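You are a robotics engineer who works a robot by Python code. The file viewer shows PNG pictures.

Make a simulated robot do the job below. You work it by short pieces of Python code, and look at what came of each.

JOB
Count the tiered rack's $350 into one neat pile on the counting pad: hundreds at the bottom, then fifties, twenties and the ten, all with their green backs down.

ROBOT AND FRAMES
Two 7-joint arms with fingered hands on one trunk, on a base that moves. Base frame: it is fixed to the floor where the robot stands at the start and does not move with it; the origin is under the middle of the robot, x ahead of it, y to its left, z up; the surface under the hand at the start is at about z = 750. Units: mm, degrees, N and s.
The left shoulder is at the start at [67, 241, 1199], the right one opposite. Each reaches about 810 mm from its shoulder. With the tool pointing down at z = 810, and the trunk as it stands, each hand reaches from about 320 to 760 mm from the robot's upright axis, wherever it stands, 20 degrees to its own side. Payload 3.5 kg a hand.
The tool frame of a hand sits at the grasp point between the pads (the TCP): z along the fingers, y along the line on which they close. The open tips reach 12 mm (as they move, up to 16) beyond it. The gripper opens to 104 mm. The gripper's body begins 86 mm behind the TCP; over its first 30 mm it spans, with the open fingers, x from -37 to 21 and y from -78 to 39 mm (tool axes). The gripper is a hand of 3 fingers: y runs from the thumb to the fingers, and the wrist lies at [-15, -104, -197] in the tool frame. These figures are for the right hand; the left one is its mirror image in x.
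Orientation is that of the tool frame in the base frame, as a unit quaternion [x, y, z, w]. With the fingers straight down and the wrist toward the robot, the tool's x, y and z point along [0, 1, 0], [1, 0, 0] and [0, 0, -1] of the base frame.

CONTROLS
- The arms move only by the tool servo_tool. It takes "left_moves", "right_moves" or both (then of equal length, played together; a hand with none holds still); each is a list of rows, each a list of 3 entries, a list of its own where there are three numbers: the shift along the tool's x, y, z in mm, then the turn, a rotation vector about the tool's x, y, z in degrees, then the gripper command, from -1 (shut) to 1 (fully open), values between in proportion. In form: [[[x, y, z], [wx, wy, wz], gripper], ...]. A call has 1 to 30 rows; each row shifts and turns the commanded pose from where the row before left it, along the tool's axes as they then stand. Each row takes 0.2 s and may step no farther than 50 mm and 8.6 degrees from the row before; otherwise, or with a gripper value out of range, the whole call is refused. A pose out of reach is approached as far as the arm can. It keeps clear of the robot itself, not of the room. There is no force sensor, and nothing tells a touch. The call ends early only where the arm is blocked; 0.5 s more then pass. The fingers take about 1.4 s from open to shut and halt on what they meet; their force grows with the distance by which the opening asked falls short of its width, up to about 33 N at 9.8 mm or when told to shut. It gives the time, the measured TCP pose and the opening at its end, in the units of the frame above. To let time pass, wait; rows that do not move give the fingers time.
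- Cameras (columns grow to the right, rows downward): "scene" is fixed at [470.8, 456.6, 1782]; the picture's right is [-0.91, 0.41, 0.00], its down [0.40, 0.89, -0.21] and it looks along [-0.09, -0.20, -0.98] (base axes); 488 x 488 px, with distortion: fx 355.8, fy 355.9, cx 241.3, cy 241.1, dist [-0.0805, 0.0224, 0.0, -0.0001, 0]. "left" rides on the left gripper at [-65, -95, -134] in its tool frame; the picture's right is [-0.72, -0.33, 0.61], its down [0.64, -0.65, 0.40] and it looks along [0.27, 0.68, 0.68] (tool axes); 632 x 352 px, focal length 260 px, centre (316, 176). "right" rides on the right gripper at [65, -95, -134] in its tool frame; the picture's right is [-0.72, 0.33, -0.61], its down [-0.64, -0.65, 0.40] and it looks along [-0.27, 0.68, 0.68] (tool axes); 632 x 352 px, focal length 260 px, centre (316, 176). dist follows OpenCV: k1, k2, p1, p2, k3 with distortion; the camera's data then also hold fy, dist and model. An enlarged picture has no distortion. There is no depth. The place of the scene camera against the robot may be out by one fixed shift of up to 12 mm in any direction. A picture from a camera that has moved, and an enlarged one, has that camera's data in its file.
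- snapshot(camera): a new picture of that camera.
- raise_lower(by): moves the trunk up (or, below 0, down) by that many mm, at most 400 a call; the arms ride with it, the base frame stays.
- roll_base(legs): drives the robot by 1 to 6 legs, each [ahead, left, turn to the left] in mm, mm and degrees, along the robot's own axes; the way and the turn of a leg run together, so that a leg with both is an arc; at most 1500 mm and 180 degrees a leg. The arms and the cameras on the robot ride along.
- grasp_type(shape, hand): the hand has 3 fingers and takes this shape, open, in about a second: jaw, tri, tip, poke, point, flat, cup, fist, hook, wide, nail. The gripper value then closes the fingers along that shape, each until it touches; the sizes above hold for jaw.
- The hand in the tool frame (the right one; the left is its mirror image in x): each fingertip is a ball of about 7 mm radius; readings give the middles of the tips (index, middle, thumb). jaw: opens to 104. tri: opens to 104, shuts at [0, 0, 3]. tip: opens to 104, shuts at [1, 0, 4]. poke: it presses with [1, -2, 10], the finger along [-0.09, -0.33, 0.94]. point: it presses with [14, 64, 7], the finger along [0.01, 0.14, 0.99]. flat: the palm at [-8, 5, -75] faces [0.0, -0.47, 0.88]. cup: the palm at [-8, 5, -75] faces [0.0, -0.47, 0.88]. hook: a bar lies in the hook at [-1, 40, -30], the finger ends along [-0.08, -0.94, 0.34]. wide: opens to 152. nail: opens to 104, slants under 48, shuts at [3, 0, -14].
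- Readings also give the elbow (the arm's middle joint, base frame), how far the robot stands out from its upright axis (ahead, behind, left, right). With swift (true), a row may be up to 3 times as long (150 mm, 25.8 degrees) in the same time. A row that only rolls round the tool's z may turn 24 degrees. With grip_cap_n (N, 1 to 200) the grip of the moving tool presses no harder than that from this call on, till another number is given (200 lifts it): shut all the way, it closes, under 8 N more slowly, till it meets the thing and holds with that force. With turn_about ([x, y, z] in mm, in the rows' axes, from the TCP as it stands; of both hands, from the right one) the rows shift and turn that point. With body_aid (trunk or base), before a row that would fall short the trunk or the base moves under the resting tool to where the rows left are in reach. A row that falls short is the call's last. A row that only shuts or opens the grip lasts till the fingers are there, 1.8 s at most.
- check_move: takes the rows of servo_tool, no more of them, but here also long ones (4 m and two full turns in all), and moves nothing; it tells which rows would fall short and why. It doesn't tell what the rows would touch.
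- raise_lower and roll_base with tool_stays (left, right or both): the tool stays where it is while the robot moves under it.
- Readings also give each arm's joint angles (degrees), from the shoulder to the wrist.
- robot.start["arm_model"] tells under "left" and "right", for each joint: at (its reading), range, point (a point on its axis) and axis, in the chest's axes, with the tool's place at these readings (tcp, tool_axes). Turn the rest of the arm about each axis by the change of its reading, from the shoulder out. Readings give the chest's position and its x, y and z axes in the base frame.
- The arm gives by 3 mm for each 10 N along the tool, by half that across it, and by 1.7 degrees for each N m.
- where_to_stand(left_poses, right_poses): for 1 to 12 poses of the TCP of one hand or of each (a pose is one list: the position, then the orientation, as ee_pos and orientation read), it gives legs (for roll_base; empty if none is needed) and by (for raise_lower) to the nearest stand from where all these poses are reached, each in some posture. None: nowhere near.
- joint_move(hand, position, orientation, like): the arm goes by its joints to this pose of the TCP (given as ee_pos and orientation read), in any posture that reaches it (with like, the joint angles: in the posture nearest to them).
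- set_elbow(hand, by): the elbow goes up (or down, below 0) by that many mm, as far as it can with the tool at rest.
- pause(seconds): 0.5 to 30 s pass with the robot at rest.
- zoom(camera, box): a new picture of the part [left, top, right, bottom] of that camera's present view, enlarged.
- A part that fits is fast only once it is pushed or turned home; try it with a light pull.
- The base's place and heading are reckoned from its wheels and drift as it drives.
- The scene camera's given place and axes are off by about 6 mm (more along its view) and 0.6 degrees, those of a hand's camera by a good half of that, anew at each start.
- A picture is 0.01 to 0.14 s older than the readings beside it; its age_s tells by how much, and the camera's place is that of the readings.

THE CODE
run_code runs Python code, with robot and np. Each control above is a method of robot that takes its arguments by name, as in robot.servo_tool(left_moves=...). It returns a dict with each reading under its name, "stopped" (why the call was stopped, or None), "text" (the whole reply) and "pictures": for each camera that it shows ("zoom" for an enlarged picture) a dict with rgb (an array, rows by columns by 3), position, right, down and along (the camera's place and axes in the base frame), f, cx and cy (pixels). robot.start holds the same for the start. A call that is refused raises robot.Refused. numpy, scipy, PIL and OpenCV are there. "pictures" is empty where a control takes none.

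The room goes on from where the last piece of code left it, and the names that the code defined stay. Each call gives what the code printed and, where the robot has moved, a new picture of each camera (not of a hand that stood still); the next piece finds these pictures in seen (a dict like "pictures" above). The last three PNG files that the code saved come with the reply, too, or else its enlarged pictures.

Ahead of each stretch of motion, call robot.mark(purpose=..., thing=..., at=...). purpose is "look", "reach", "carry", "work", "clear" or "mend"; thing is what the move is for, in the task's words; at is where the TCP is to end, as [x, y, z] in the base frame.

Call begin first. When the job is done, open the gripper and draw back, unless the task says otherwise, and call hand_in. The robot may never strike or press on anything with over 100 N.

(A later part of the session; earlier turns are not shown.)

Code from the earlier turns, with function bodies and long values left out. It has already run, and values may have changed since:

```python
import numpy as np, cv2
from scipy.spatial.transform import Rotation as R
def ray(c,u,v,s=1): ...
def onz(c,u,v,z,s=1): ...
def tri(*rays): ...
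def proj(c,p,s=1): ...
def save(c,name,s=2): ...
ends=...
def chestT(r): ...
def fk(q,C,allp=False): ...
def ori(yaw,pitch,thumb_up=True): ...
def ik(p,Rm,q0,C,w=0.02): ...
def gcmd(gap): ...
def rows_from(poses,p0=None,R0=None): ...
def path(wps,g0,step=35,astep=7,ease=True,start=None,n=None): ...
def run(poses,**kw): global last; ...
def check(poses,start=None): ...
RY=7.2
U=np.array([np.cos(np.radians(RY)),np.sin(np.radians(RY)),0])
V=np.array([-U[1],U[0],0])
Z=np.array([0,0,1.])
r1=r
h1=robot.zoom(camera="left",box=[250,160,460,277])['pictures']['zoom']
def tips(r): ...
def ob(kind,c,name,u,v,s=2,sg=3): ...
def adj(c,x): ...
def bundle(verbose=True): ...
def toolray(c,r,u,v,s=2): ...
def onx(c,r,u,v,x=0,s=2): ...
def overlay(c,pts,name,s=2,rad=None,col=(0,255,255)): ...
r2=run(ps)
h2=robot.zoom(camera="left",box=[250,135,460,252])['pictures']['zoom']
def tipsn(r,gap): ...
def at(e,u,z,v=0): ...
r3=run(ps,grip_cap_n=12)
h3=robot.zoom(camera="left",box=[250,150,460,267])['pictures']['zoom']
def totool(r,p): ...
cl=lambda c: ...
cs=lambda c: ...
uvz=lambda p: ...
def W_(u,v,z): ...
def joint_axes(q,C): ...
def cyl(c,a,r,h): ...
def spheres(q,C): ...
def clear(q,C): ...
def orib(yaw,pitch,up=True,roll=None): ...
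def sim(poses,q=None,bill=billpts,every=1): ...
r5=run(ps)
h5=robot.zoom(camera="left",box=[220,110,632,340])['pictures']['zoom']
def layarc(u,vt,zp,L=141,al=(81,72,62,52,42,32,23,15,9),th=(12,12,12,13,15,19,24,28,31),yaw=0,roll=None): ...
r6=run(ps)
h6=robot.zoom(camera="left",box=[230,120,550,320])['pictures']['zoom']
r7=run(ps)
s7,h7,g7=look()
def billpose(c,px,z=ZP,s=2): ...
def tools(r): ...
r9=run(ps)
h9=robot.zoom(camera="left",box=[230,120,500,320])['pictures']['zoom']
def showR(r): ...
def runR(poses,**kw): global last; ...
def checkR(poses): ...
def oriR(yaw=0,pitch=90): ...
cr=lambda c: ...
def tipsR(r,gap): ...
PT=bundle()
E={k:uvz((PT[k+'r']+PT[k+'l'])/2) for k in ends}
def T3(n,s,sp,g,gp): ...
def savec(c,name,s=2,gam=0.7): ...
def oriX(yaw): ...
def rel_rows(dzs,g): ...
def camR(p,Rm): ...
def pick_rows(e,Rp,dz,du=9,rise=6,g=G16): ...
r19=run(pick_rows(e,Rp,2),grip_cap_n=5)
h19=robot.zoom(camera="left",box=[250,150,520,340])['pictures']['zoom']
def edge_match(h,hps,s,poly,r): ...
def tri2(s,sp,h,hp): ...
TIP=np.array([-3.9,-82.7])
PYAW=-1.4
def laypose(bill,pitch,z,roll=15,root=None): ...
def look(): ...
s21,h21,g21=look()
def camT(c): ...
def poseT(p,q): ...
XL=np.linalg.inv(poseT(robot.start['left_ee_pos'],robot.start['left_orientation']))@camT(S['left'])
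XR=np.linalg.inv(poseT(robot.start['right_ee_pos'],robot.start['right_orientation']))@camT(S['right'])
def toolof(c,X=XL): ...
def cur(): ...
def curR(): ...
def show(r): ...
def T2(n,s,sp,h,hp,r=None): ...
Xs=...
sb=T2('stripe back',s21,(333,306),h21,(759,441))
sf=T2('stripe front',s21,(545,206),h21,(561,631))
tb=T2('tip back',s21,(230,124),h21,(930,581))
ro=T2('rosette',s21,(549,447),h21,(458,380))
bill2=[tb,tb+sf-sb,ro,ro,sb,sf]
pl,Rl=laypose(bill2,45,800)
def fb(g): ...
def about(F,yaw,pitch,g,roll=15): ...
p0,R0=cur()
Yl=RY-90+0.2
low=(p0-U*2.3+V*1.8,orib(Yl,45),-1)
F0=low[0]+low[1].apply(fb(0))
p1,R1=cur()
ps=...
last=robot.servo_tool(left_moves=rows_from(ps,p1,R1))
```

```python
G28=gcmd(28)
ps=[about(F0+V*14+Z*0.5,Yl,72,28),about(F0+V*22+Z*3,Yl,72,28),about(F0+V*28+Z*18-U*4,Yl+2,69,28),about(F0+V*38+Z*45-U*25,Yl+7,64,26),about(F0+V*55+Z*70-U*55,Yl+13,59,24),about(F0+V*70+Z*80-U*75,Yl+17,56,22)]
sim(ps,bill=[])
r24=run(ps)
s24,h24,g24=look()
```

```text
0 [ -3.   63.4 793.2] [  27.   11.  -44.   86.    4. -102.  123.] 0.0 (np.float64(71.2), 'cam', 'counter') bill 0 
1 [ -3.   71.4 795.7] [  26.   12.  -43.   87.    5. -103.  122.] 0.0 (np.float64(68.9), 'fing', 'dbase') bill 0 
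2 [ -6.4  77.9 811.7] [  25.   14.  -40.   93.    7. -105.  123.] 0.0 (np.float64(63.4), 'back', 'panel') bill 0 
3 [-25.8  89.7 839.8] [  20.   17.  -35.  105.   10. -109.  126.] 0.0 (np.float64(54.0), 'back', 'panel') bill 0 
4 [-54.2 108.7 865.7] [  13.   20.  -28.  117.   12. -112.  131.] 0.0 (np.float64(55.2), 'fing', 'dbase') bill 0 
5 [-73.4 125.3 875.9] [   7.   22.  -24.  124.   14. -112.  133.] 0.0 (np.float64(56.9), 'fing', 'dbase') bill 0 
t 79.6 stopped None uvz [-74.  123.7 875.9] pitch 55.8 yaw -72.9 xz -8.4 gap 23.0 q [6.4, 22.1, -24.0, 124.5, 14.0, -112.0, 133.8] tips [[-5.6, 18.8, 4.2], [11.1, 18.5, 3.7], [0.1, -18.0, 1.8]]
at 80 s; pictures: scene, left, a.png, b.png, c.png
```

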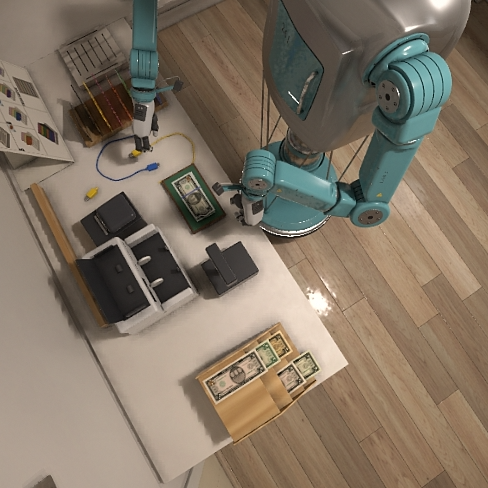

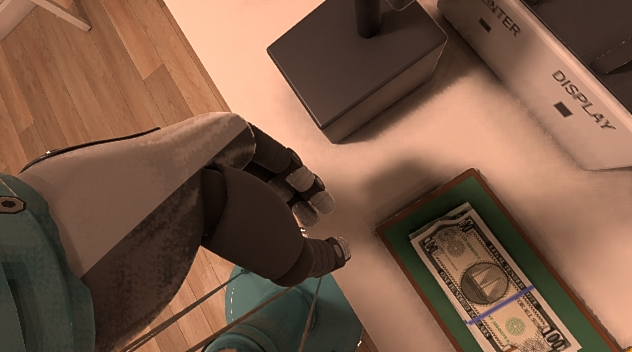

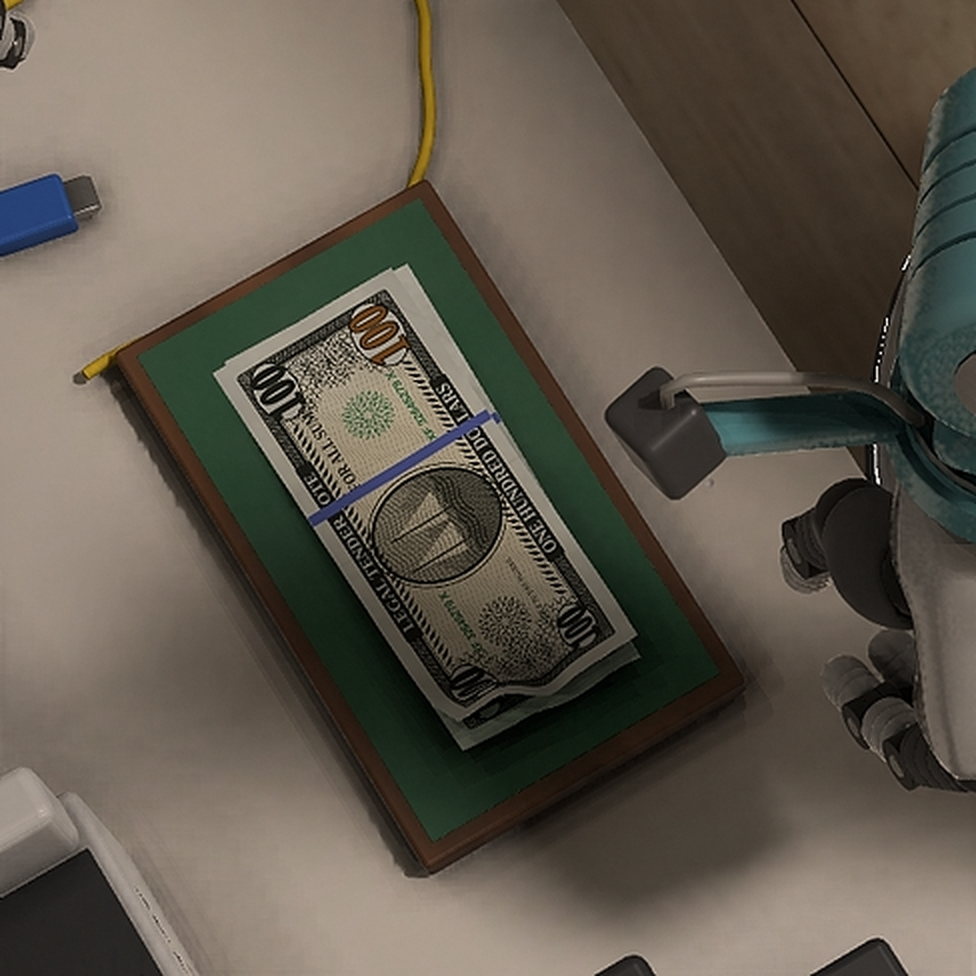

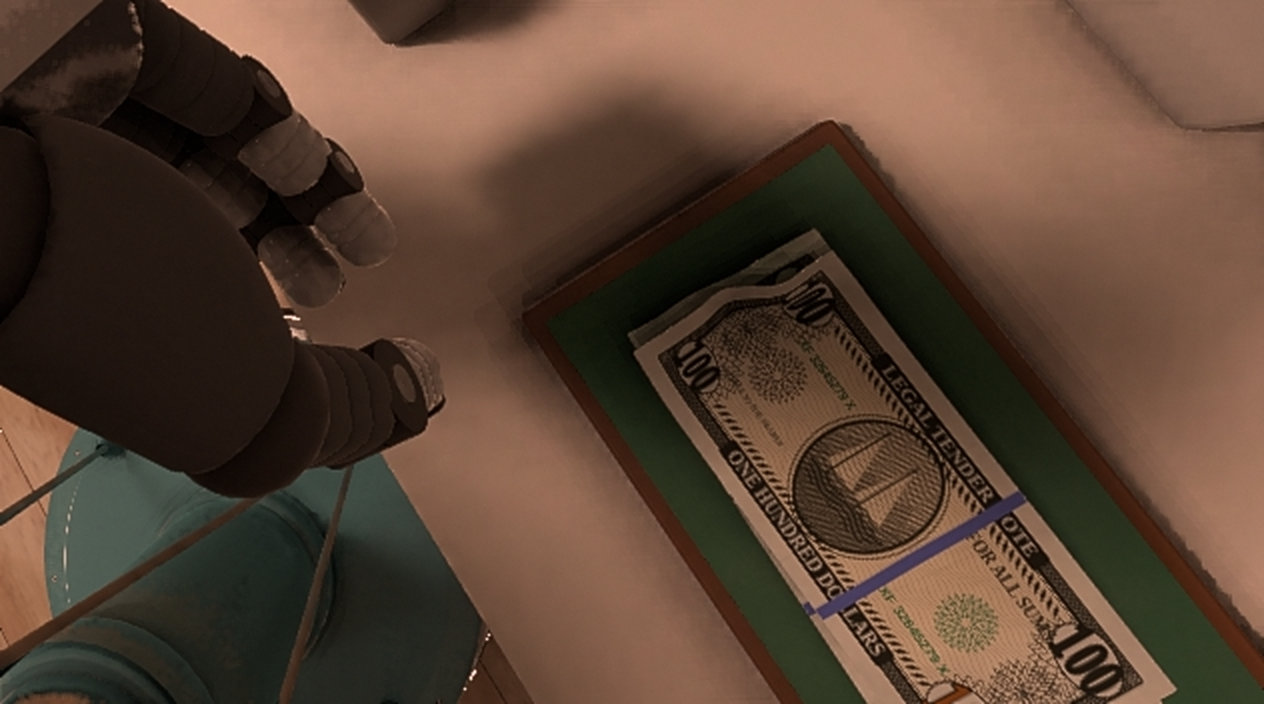

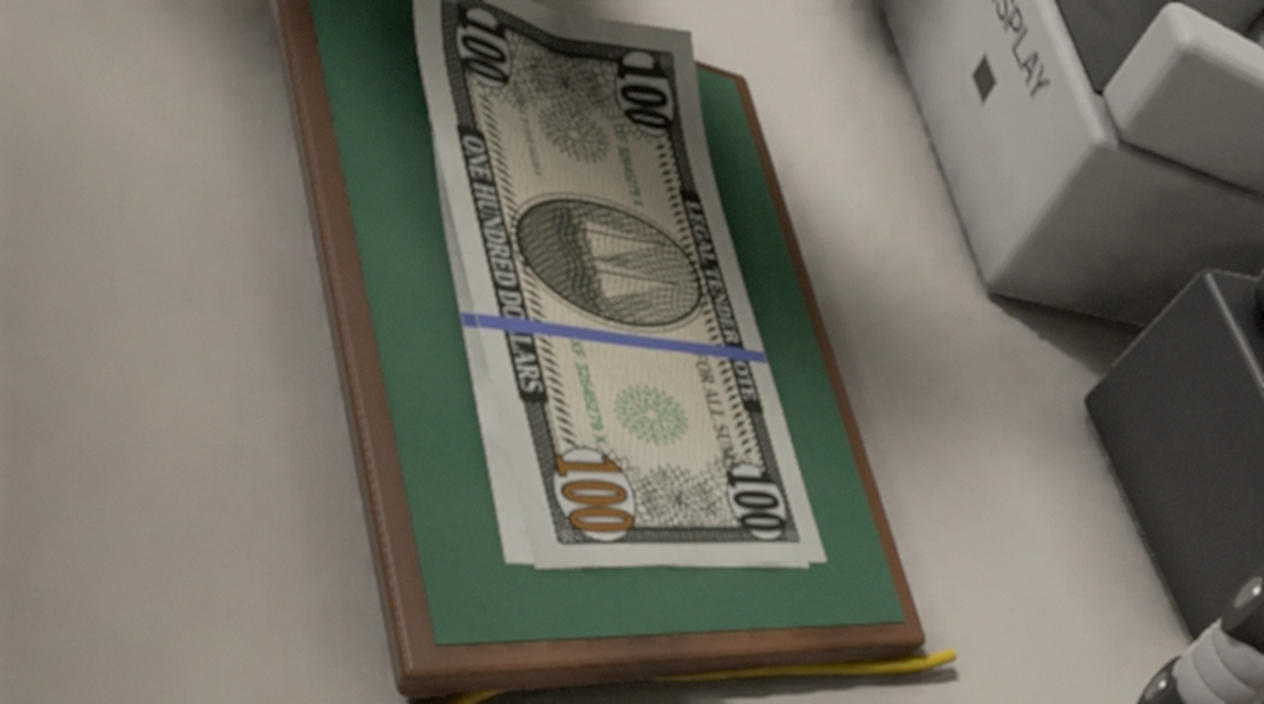

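```python
sa=robot.zoom(camera="scene",box=[187,200,221,234])['pictures']['zoom'];ha=robot.zoom(camera="left",box=[395,190,495,255])['pictures']['zoom']
savec(sa,'a.png');savec(ha,'b.png')
T2('back',s24,(452,723),h24,(830,246));T2('front',s24,(638,636),h24,(634,352));T2('rosette',s24,(506,623),h24,(777,374));T2('b1 back',s24,(461,751),h24,(816,229));T2('b1 front',s24,(640,657),h24,(627,332))
T2('stripe back',s24,(309,522),h24,(1023,496));T2('tip back',s24,(213,372),h24,(1176,691))
print([uvz(onz(cs(s24),u,v,767,2)) for u,v in [(213,372),(391,267),(224,362),(410,264)]])
```

```text
back [ 28.9  65.5 785. ] [1.5, 1.5] tool [-83.4   1.2 123.8]
front [-33.7  69.6 782.3] [0.4, 0.4] tool [-21.7   5.3 113.4]
rosette [ -2.2  39.2 766.4] [0.2, 0.2] tool [-47.9 -11.2 148.1]
b1 back [ 30.9  70.5 774.7] [0.5, 0.5] tool [-84.3  11.  130. ]
b1 front [-31.6  74.2 776.5] [0.8, 0.8] tool [-23.2  12.3 116. ]
stripe back [ 33.6 -23.6 763.2] [0.0, 0.0] tool [-77.7 -61.7 190.5]
tip back [ 34.4 -84.2 762.2] [0.3, 0.3] tool [ -73.6 -112.   224. ]
[array([ 34.8, -81.8, 767. ]), array([-31.2, -83. , 767. ]), array([ 30.1, -82.9, 767. ]), array([-36.9, -80.7, 767. ])]
at 80 s; pictures: a.png, b.png
```

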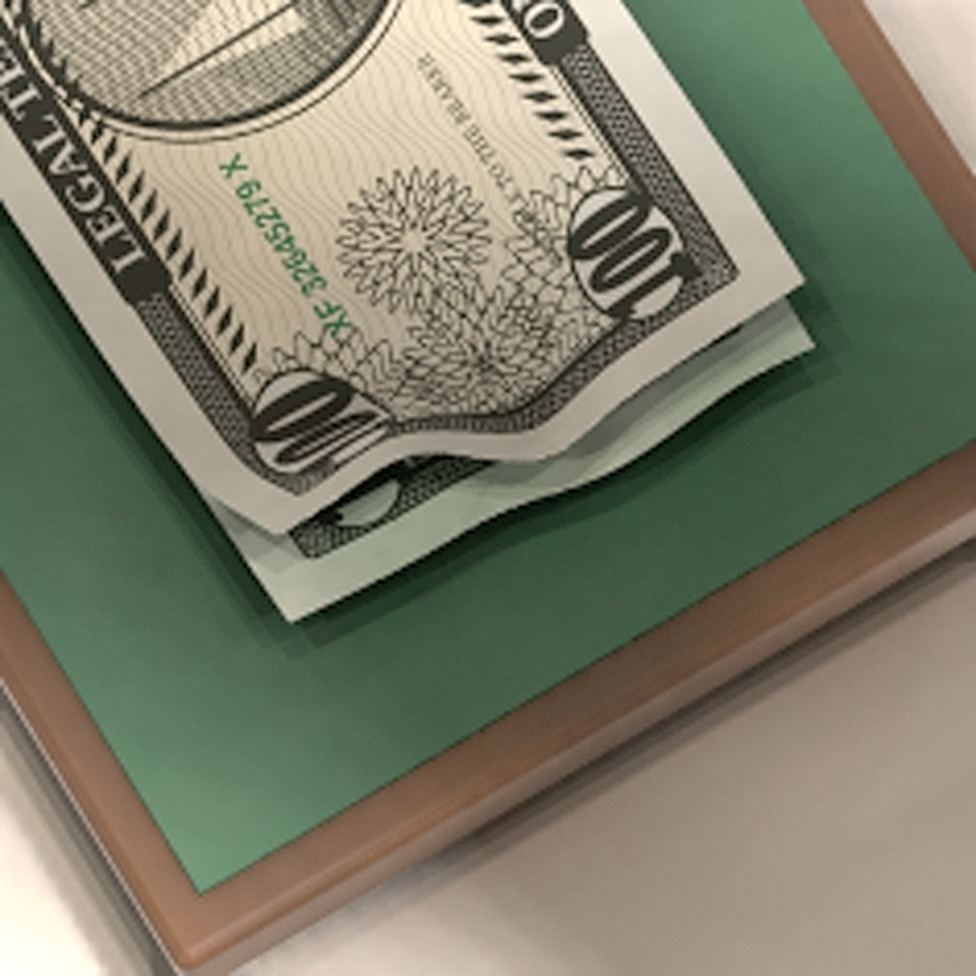

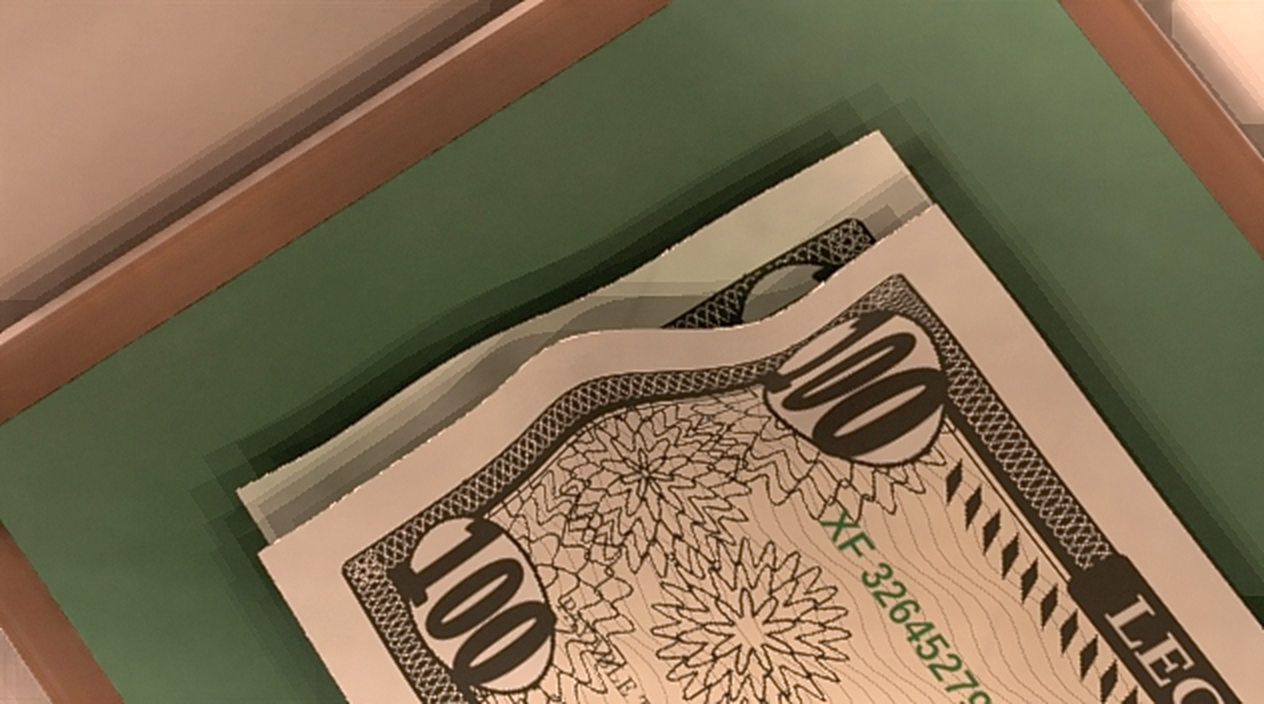

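```python
def pre_pick(k,roll=6,g=18,pitch=37,dz=-10.5):
    e=E[k];f=lambda du,z:about(W_(e[0]+du,e[1],e[2]+z),RY,pitch,g,roll)
    return f(-50,dz+24),f(-16,dz+2)
k='A4';e=E[k];a,b=pre_pick(k)
G18=gcmd(18)
ps=path([(W_(-112,260,885),orib(RY-42,46,True,10),G18),(W_(-60,440,895),orib(RY-8,39,True,7),G18),a,b],gcmd(22),step=44,astep=8)
sim(ps,bill=[],every=2)
robot.mark(purpose="reach",thing="fifty on the top tier",at=[float(x) for x in about(W_(e[0]+10,e[1],e[2]-4.5),RY,27,18,6)[0]])
r25=run(ps)
h25=robot.zoom(camera="left",box=[230,120,500,320])['pictures']['zoom']
P=[PT[k_+x] for k_ in ends for x in 'rl']
overlay(cl(h25),P,'a.png');print(uvz(cur()[0]),uvz(b[0]))
```

```text
0 [-82.5 137.  876.6] [   3.   23.  -21.  127.   14. -111.  136.] 0.0 (np.float64(58.6), 'fing', 'dbase') bill 0 
2 [-107.   192.5  880.6] [ -10.   24.   -7.  134.   17. -108.  142.] 0.0 (np.float64(65.9), 'fing', 'dbase') bill 0 
4 [-112.6  254.2  884.6] [ -19.   22.    9.  136.   24. -103.  146.] 0.0 (np.float64(73.6), 'fing', 'dbase') bill 0 
6 [-98.5 329.  889.7] [ -19.   21.   24.  131.   29. -101.  148.] 0.0 (np.float64(75.5), 'fing', 'dbase') bill 0 
8 [-73.5 409.5 894.3] [-15.  22.  34. 121.  32. -99. 152.] 0.0 (np.float64(54.6), 'fing', 'rackR') bill 0 
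10 [-29.  470.1 891.1] [ -5.  26.  35. 107.  30. -96. 154.] 0.0 (np.float64(15.3), 'fing', 'rackR') bill 0 
12 [ 50.9 496.  867.1] [ 11.  29.  27.  84.  25. -87. 156.] 0.0 (np.float64(23.7), 'fing', 'rackR') bill 0 
13 [ 68.9 495.1 853.7] [ 15.  29.  25.  78.  24. -84. 155.] 0.0 (np.float64(15.5), 'back', 'rackR') bill 0 
t 83.0 stopped None uvz [ 66.7 494.2 853.9] pitch 37.3 yaw -0.0 xz -4.8 gap 21.0 q [14.0, 30.1, 23.8, 78.0, 24.8, -83.7, 156.1] tips [[-5.7, 15.8, 4.2], [11.4, 17.0, 3.3], [0.3, -16.8, 2.7]]
[ 67.4 495.7 854.2] [ 68.9 495.1 853.7]
at 83 s; pictures: scene, left, a.png
```

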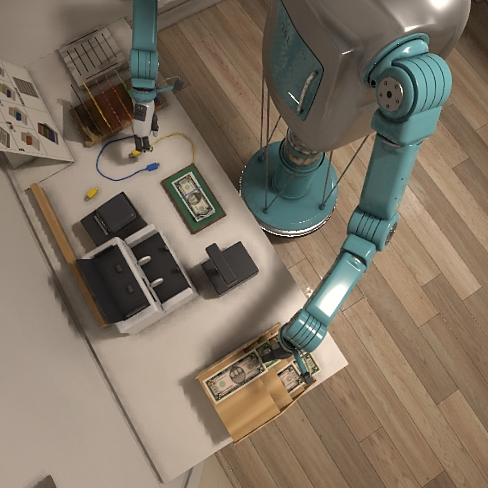

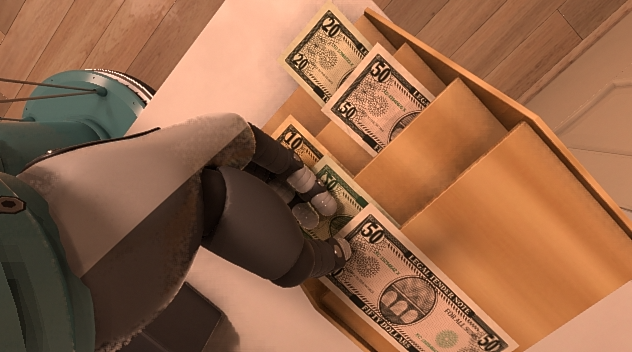

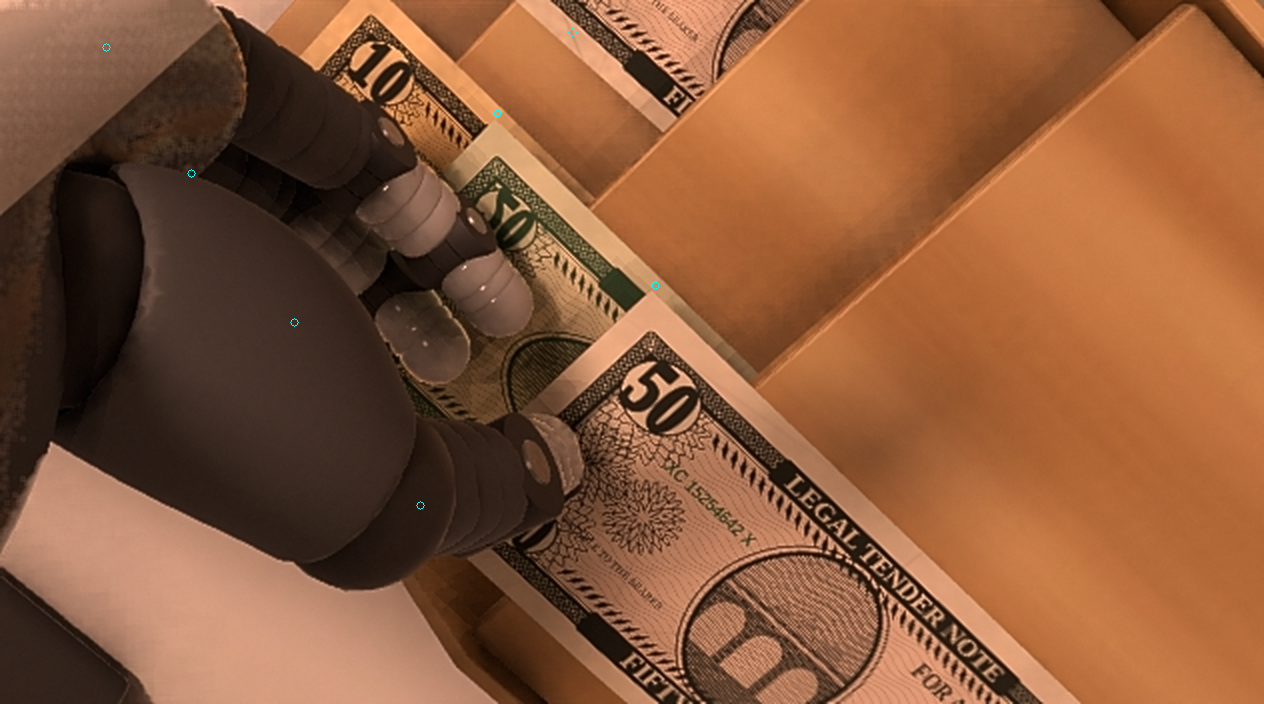

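```python
def insert_rows(k,roll=6,g=18,pitch=37,dz=-10.5,du=10,p2=27,lift=7):
    e=E[k];f=lambda a,z,p:about(W_(e[0]+a,e[1],e[2]+z),RY,p,g,roll)
    return [f(-7,dz,pitch),f(4,dz,pitch),f(du,dz,pitch),f(du,dz+lift*0.6,(pitch+p2)/2),f(du,dz+lift,p2)]
r26=run(insert_rows('A4'))
h26=robot.zoom(camera="left",box=[270,160,430,300])['pictures']['zoom'];save(h26,'a.png')
```

```text
t 84.4 stopped None uvz [ 92.7 494.4 860.4] pitch 27.0 yaw 0.2 xz -5.6 gap 19.9 q [13.0, 27.3, 26.5, 78.2, 26.2, -73.1, 153.5] tips [[-5.7, 15.8, 4.2], [10.4, 15.6, 3.3], [-0.2, -17.1, 1.8]]
at 84 s; pictures: scene, left, a.png
```

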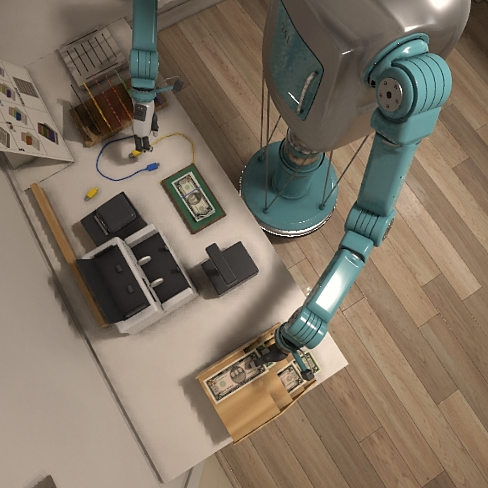

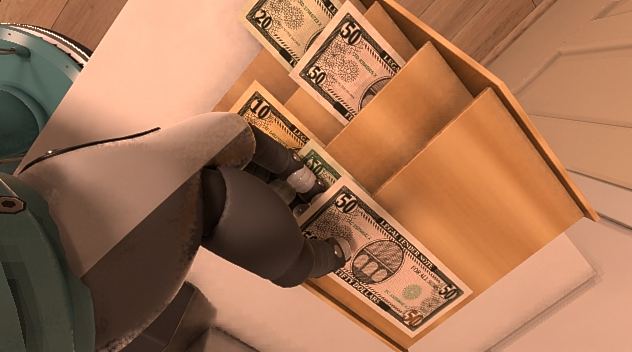

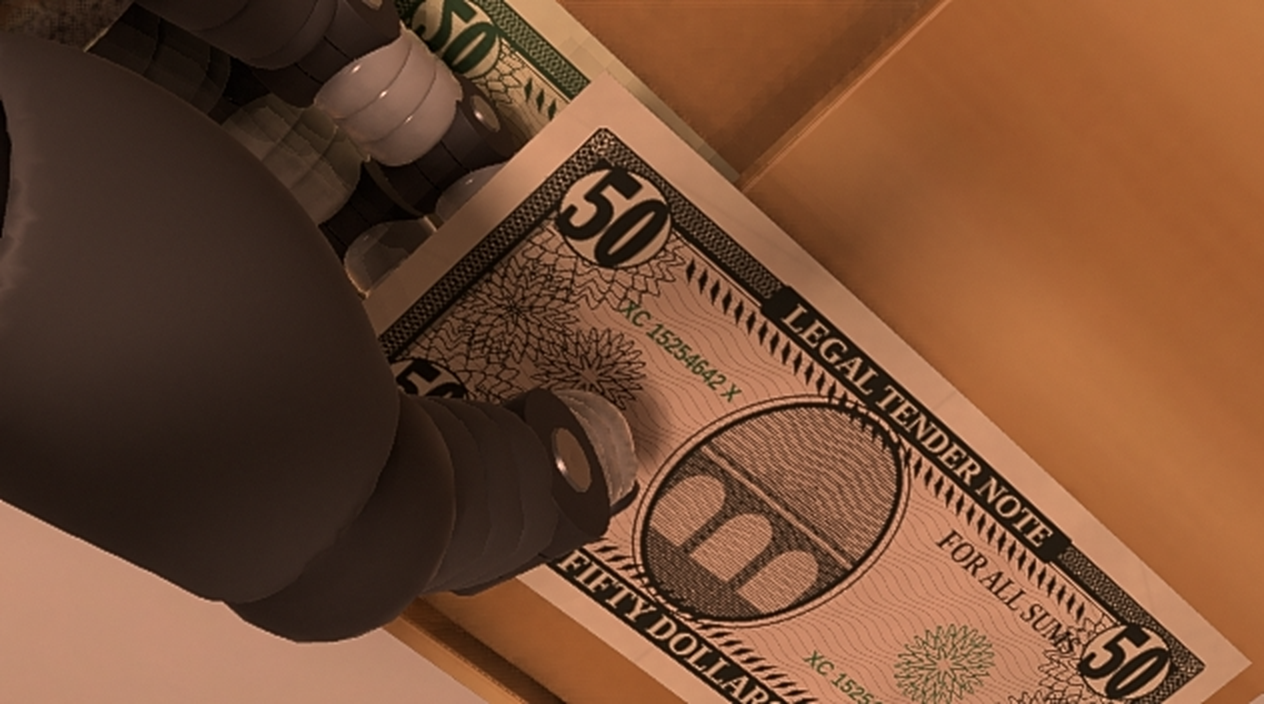

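```python
GH=gcmd(0.15)
last=robot.servo_tool(left_moves=[[[0,0,0],[0,0,0],GH]],grip_cap_n=4);show(last)
h27=robot.zoom(camera="left",box=[270,160,430,300])['pictures']['zoom'];save(h27,'a.png')
s27=robot.zoom(camera="scene",box=[235,335,285,385])['pictures']['zoom'];savec(s27,'b.png')
```

```text
t 86.0 stopped None uvz [ 92.5 494.4 859.9] pitch 27.1 yaw 0.2 xz -5.6 gap 0.4 q [13.0, 27.3, 26.5, 78.2, 26.1, -73.1, 153.5] tips [[-6.8, 3.1, 4.6], [10.8, 1.3, 4.9], [0.5, -9.4, 4.2]]
at 86 s; pictures: scene, left, a.png, b.png
```

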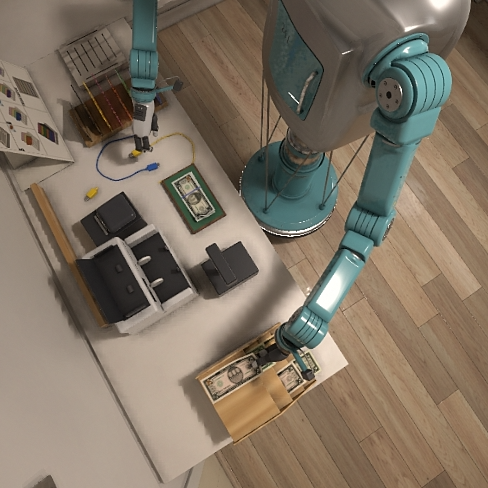

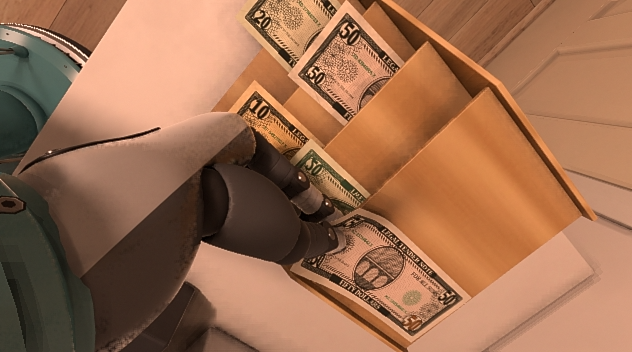

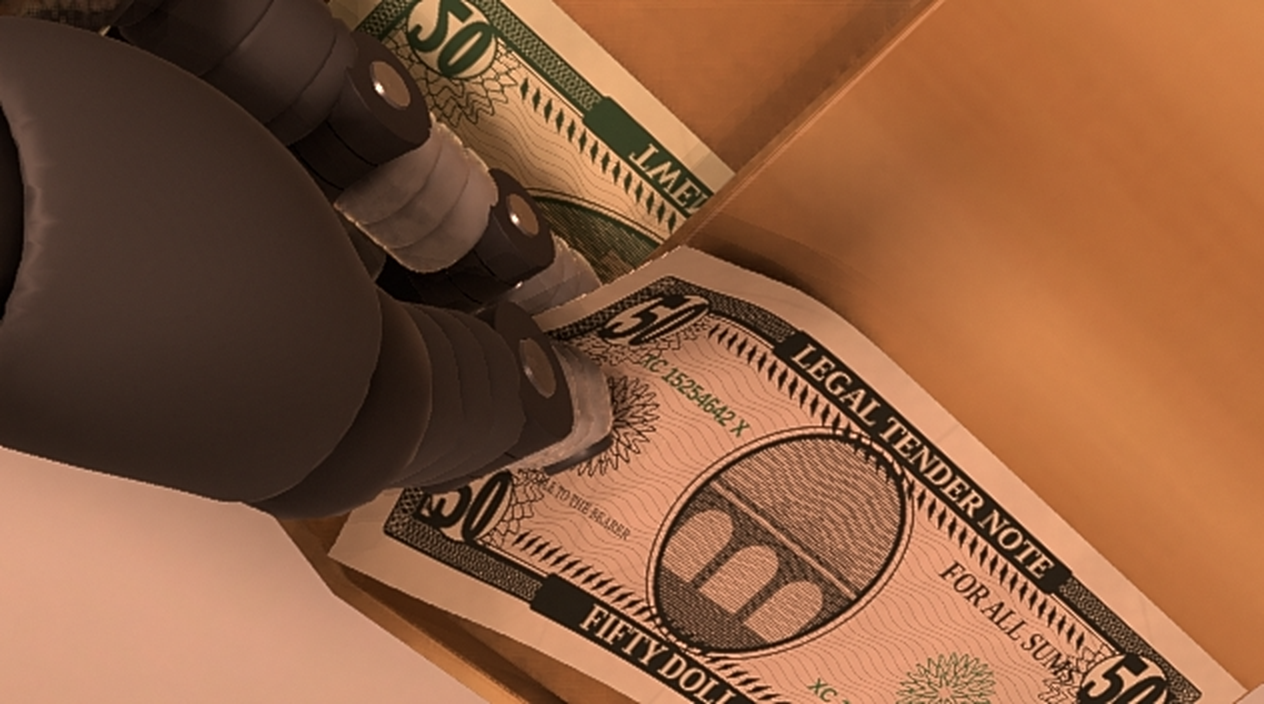

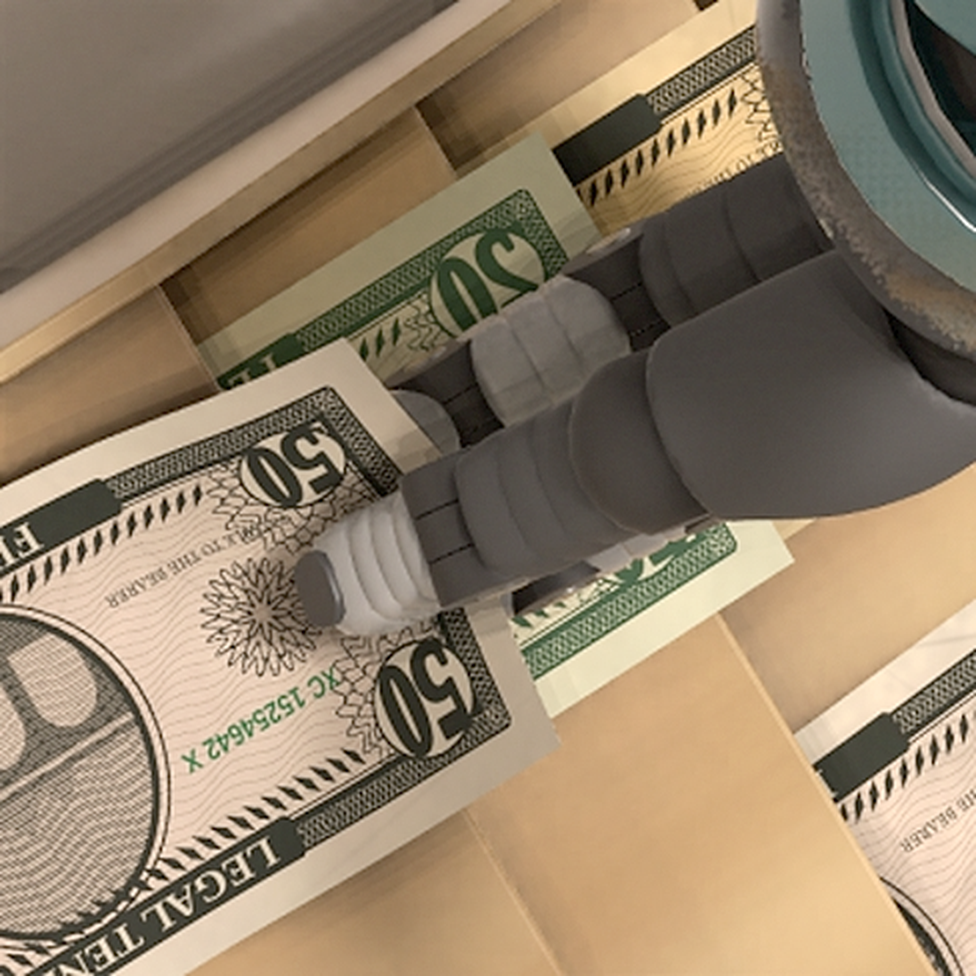

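```python
robot.mark(purpose="carry",thing="fifty from the top tier",at=[float(x) for x in W_(0,60,802)])
p0,R0=cur();u0=uvz(p0)
ps=path([(W_(u0[0]-25,u0[1],u0[2]+18),R0,GH),(W_(u0[0]-65,u0[1]-2,u0[2]+62),orib(RY-4,27,True,6),GH)],GH,step=22)
r28=run(ps)
h28=robot.zoom(camera="left",box=[230,120,600,352])['pictures']['zoom'];save(h28,'a.png')
s28=robot.zoom(camera="scene",box=[205,310,315,420])['pictures']['zoom'];save(s28,'b.png')
```

```text
t 87.9 stopped None uvz [ 28.9 493.  921.2] pitch 26.5 yaw -4.1 xz -5.5 gap 0.4 q [0.0, 28.7, 35.9, 99.8, 34.6, -85.6, 153.1] tips [[-5.8, 1.8, 3.8], [12.5, 0.1, 5.3], [0.9, -9.7, 3.5]]
at 88 s; pictures: scene, left, a.png, b.png
```

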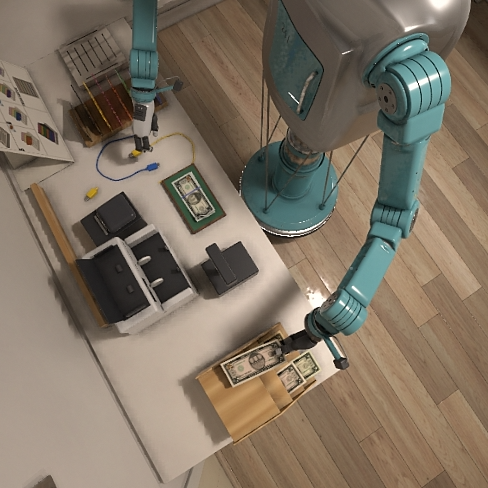

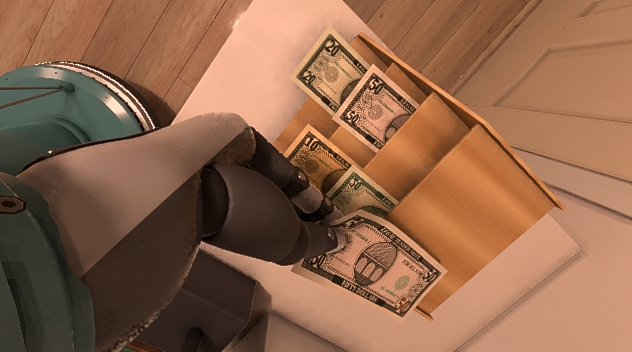

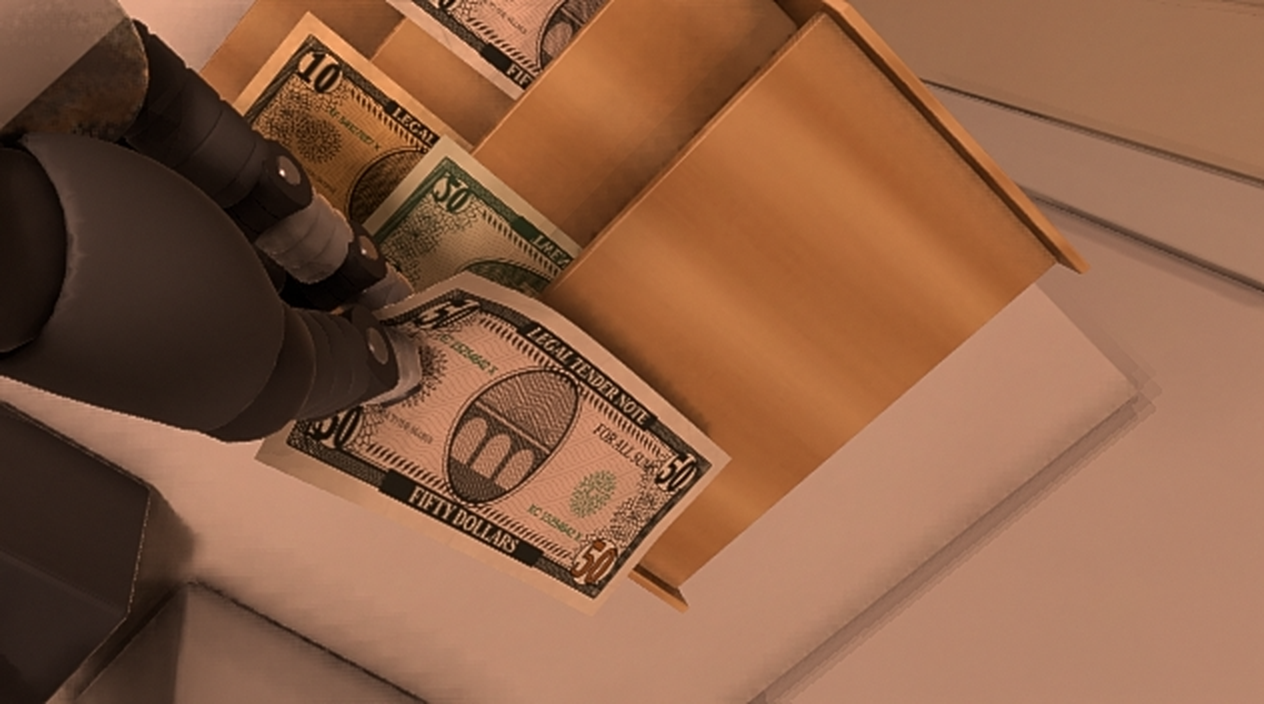

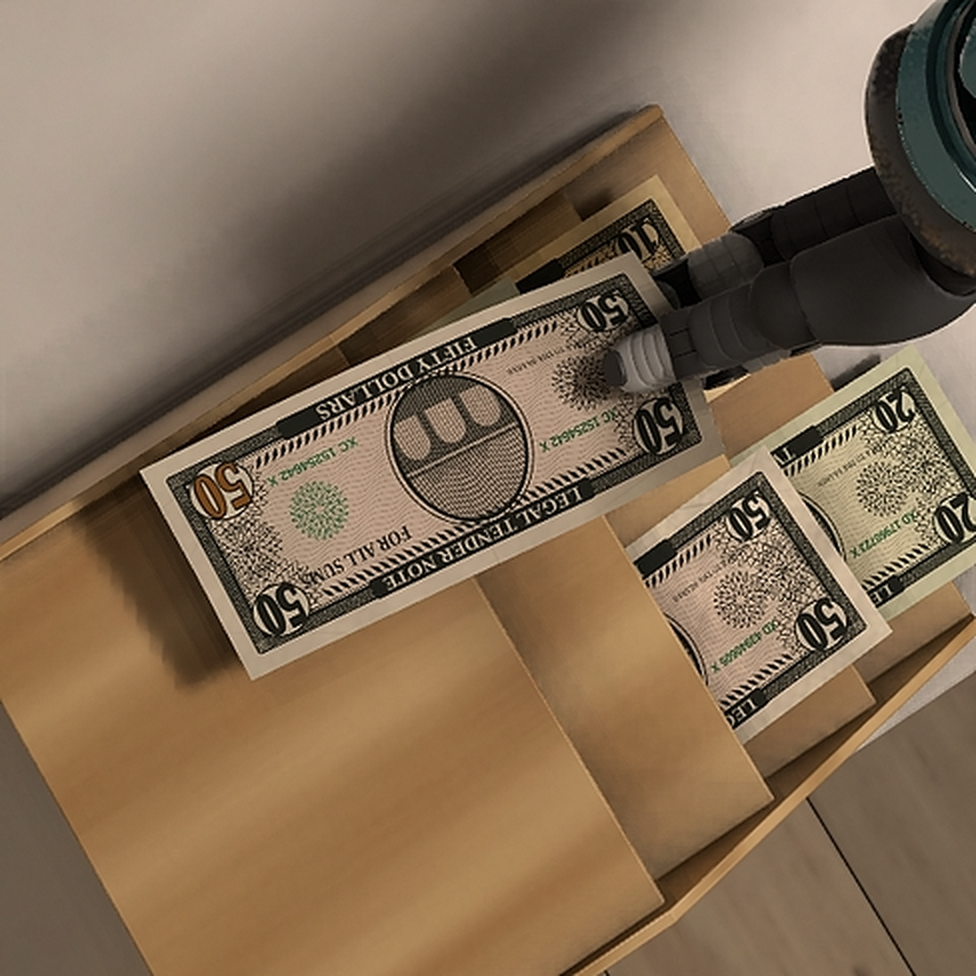

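```python
b3=[T2('tip L',s28,(251,680),h28,(731,459)),T2('tip R',s28,(139,469),h28,(596,615)),T2('held R',s28,(635,252),h28,(254,459)),T2('held L',s28,(724,455),h28,(465,272))]
T2('rosette',s28,(583,378),h28,(418,372));T2('green',s28,(319,510),h28,(593,492))
def laypose(bill,pitch,z,roll=6):
    tip=(bill[0]+bill[1])/2;root=(bill[2]+bill[3])/2
    Rm=orib(RY-90,pitch,True,roll);d=Rm.apply(tip-root);yaw=np.degrees(np.arctan2(d@U,-(d@V)))
    Y=RY-90+PYAW-yaw;Rm=orib(Y,pitch,True,roll);t=Rm.apply(tip)
    if z is None: z=ZT-t[2]
    p=W_(TIP[0]-t@U,TIP[1]-t@V,z);print('yaw corr %.1f'%(PYAW-yaw),'tcp',uvz(p),'tip z %.1f'%(z+t[2]),'corners dz',Rm.apply(bill[0]-bill[1])[2].round(1));return p,Rm,Y
TIP=np.array([-1.,-82.3]);PYAW=-0.3;ZT=769
for pt in (25,30,35): laypose(b3,pt,None)
```

```text
tip L [172.4 509.5 882. ] [0.3, 0.3] tool [-29.1 -25.1 144.7]
tip R [169.4 444.9 893.3] [0.7, 0.7] tool [ 34.  -42.7 140.8]
held R [ 21.5 463.8 942.5] [0.0, 0.0] tool [ 27.8 -18.9 -14.2]
held L [ 29.4 519.8 939.6] [0.6, 0.6] tool [-28.2 -12.1  -9.3]
rosette [ 50.7 487.3 915.4] [0.6, 0.6] tool [ 3.7 -4.4 22.6]
green [131.6 479.9 895.6] [0.1, 0.1] tool [  3.6 -23.4 104. ]
yaw corr 1.5 tcp [  1.3  61.3 799. ] tip z 769.0 corners dz -11.5
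yaw corr 1.5 tcp [  1.2  58.2 811.4] tip z 769.0 corners dz -11.4
yaw corr 1.6 tcp [  1.2  54.  823.4] tip z 769.0 corners dz -11.1
at 88 s; pictures: none, as the robot has not moved
```

```python
pl,Rl,Yl=laypose(b3,30,None,15)
ps=path([(W_(-75,470,938),orib(RY-40,26,True,10),GH),(W_(-110,360,930),orib(RY-78,26,True,14),GH),(W_(-92,190,910),orib(RY-86,28),GH),(W_(-22,70,870),Rl,GH)],GH,step=38,astep=8)
sim(ps,bill=b3,every=2)
rows=rows_from(ps);ck=robot.check_move(left_moves=rows)['text'];print(ck)
if 'every row' in ck:
    r29=run(ps);s29,h29,g29=look()
```

```text
yaw corr 2.6 tcp [  3.7  57.8 812.5] tip z 769.0 corners dz -2.5
0 [ 15.3 494.2 924.6] [ -3.  29.  38. 101.  38. -86. 149.] 0.0 (np.float64(48.7), 'fing', 'rackR') bill 35 [155.9 469.2 890.8]
2 [-35.4 489.7 933.4] [-13.  30.  47. 105.  51. -88. 131.] 0.0 (np.float64(62.0), 'fing', 'rackR') bill 35 [ 94.3 429.5 900.5]
4 [-70.2 474.7 937.8] [-19.  31.  51. 105.  60. -90. 115.] 0.0 (np.float64(77.8), 'fing', 'rackR') bill 52 [ 39.8 383.3 905. ]
6 [-87.1 448.6 937.1] [-21.  32.  51. 105.  66. -92. 102.] 0.0 (np.float64(82.3), 'fing', 'rackR') bill 52 [ -4.1 332.  904.6]
8 [-101.5  405.1  933.8] [-23.  33.  47. 107.  70. -93.  92.] 0.0 (np.float64(90.5), 'fing', 'rackR') bill 49 [-51.1 271.2 901.2]
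10 [-110.7  352.7  929.4] [-23.  33.  41. 112.  71. -94.  86.] 0.0 (np.float64(100.8), 'fing', 'rackR') bill 68 [-92.6 211.  895.6]
12 [-108.3  282.7  922.7] [-21.  30.  31. 121.  64. -93.  92.] 0.0 (np.float64(89.7), 'fing', 'dbase') bill 83 [-98.8 140.8 886.8]
14 [-95.9 206.7 912.9] [-15.  27.  17. 125.  55. -93.  99.] 0.0 (np.float64(71.0), 'fing', 'dbase') bill 98 [-95.1  65.  874.8]
16 [-73.5 142.9 898.3] [ -6.  22.   4. 123.  44. -93. 104.] 0.0 (np.float64(50.8), 'fing', 'dbase') bill 93 [-76.    1.9 857.8]
18 [-33.7  83.9 876.2] [  4.  16.  -7. 113.  35. -91. 106.] 0.0 (np.float64(43.2), 'back', 'panel') bill 121 [-37.9 -56.4 833.3]
19 [-22.  70. 870.] [  7.  15.  -9. 110.  34. -90. 107.] 0.0 (np.float64(43.6), 'back', 'panel') bill 123 [-26.7 -70.1 826.5]
every row is in reach
left fingertips at the last pose, as now bent (base frame): [[421.0, 140.0, 869.0], [403.0, 137.0, 866.0], [412.0, 134.0, 877.0]]
t 92.7 stopped None uvz [-20.4  69.1 872.2] pitch 29.6 yaw -87.3 xz -12.9 gap 0.4 q [7.2, 17.2, -10.8, 109.5, 35.7, -88.9, 108.7] tips [[-5.8, 1.8, 3.8], [11.7, -0.6, 4.0], [1.0, -7.9, 4.1]]
at 93 s; pictures: scene, left, a.png, b.png, c.png
```

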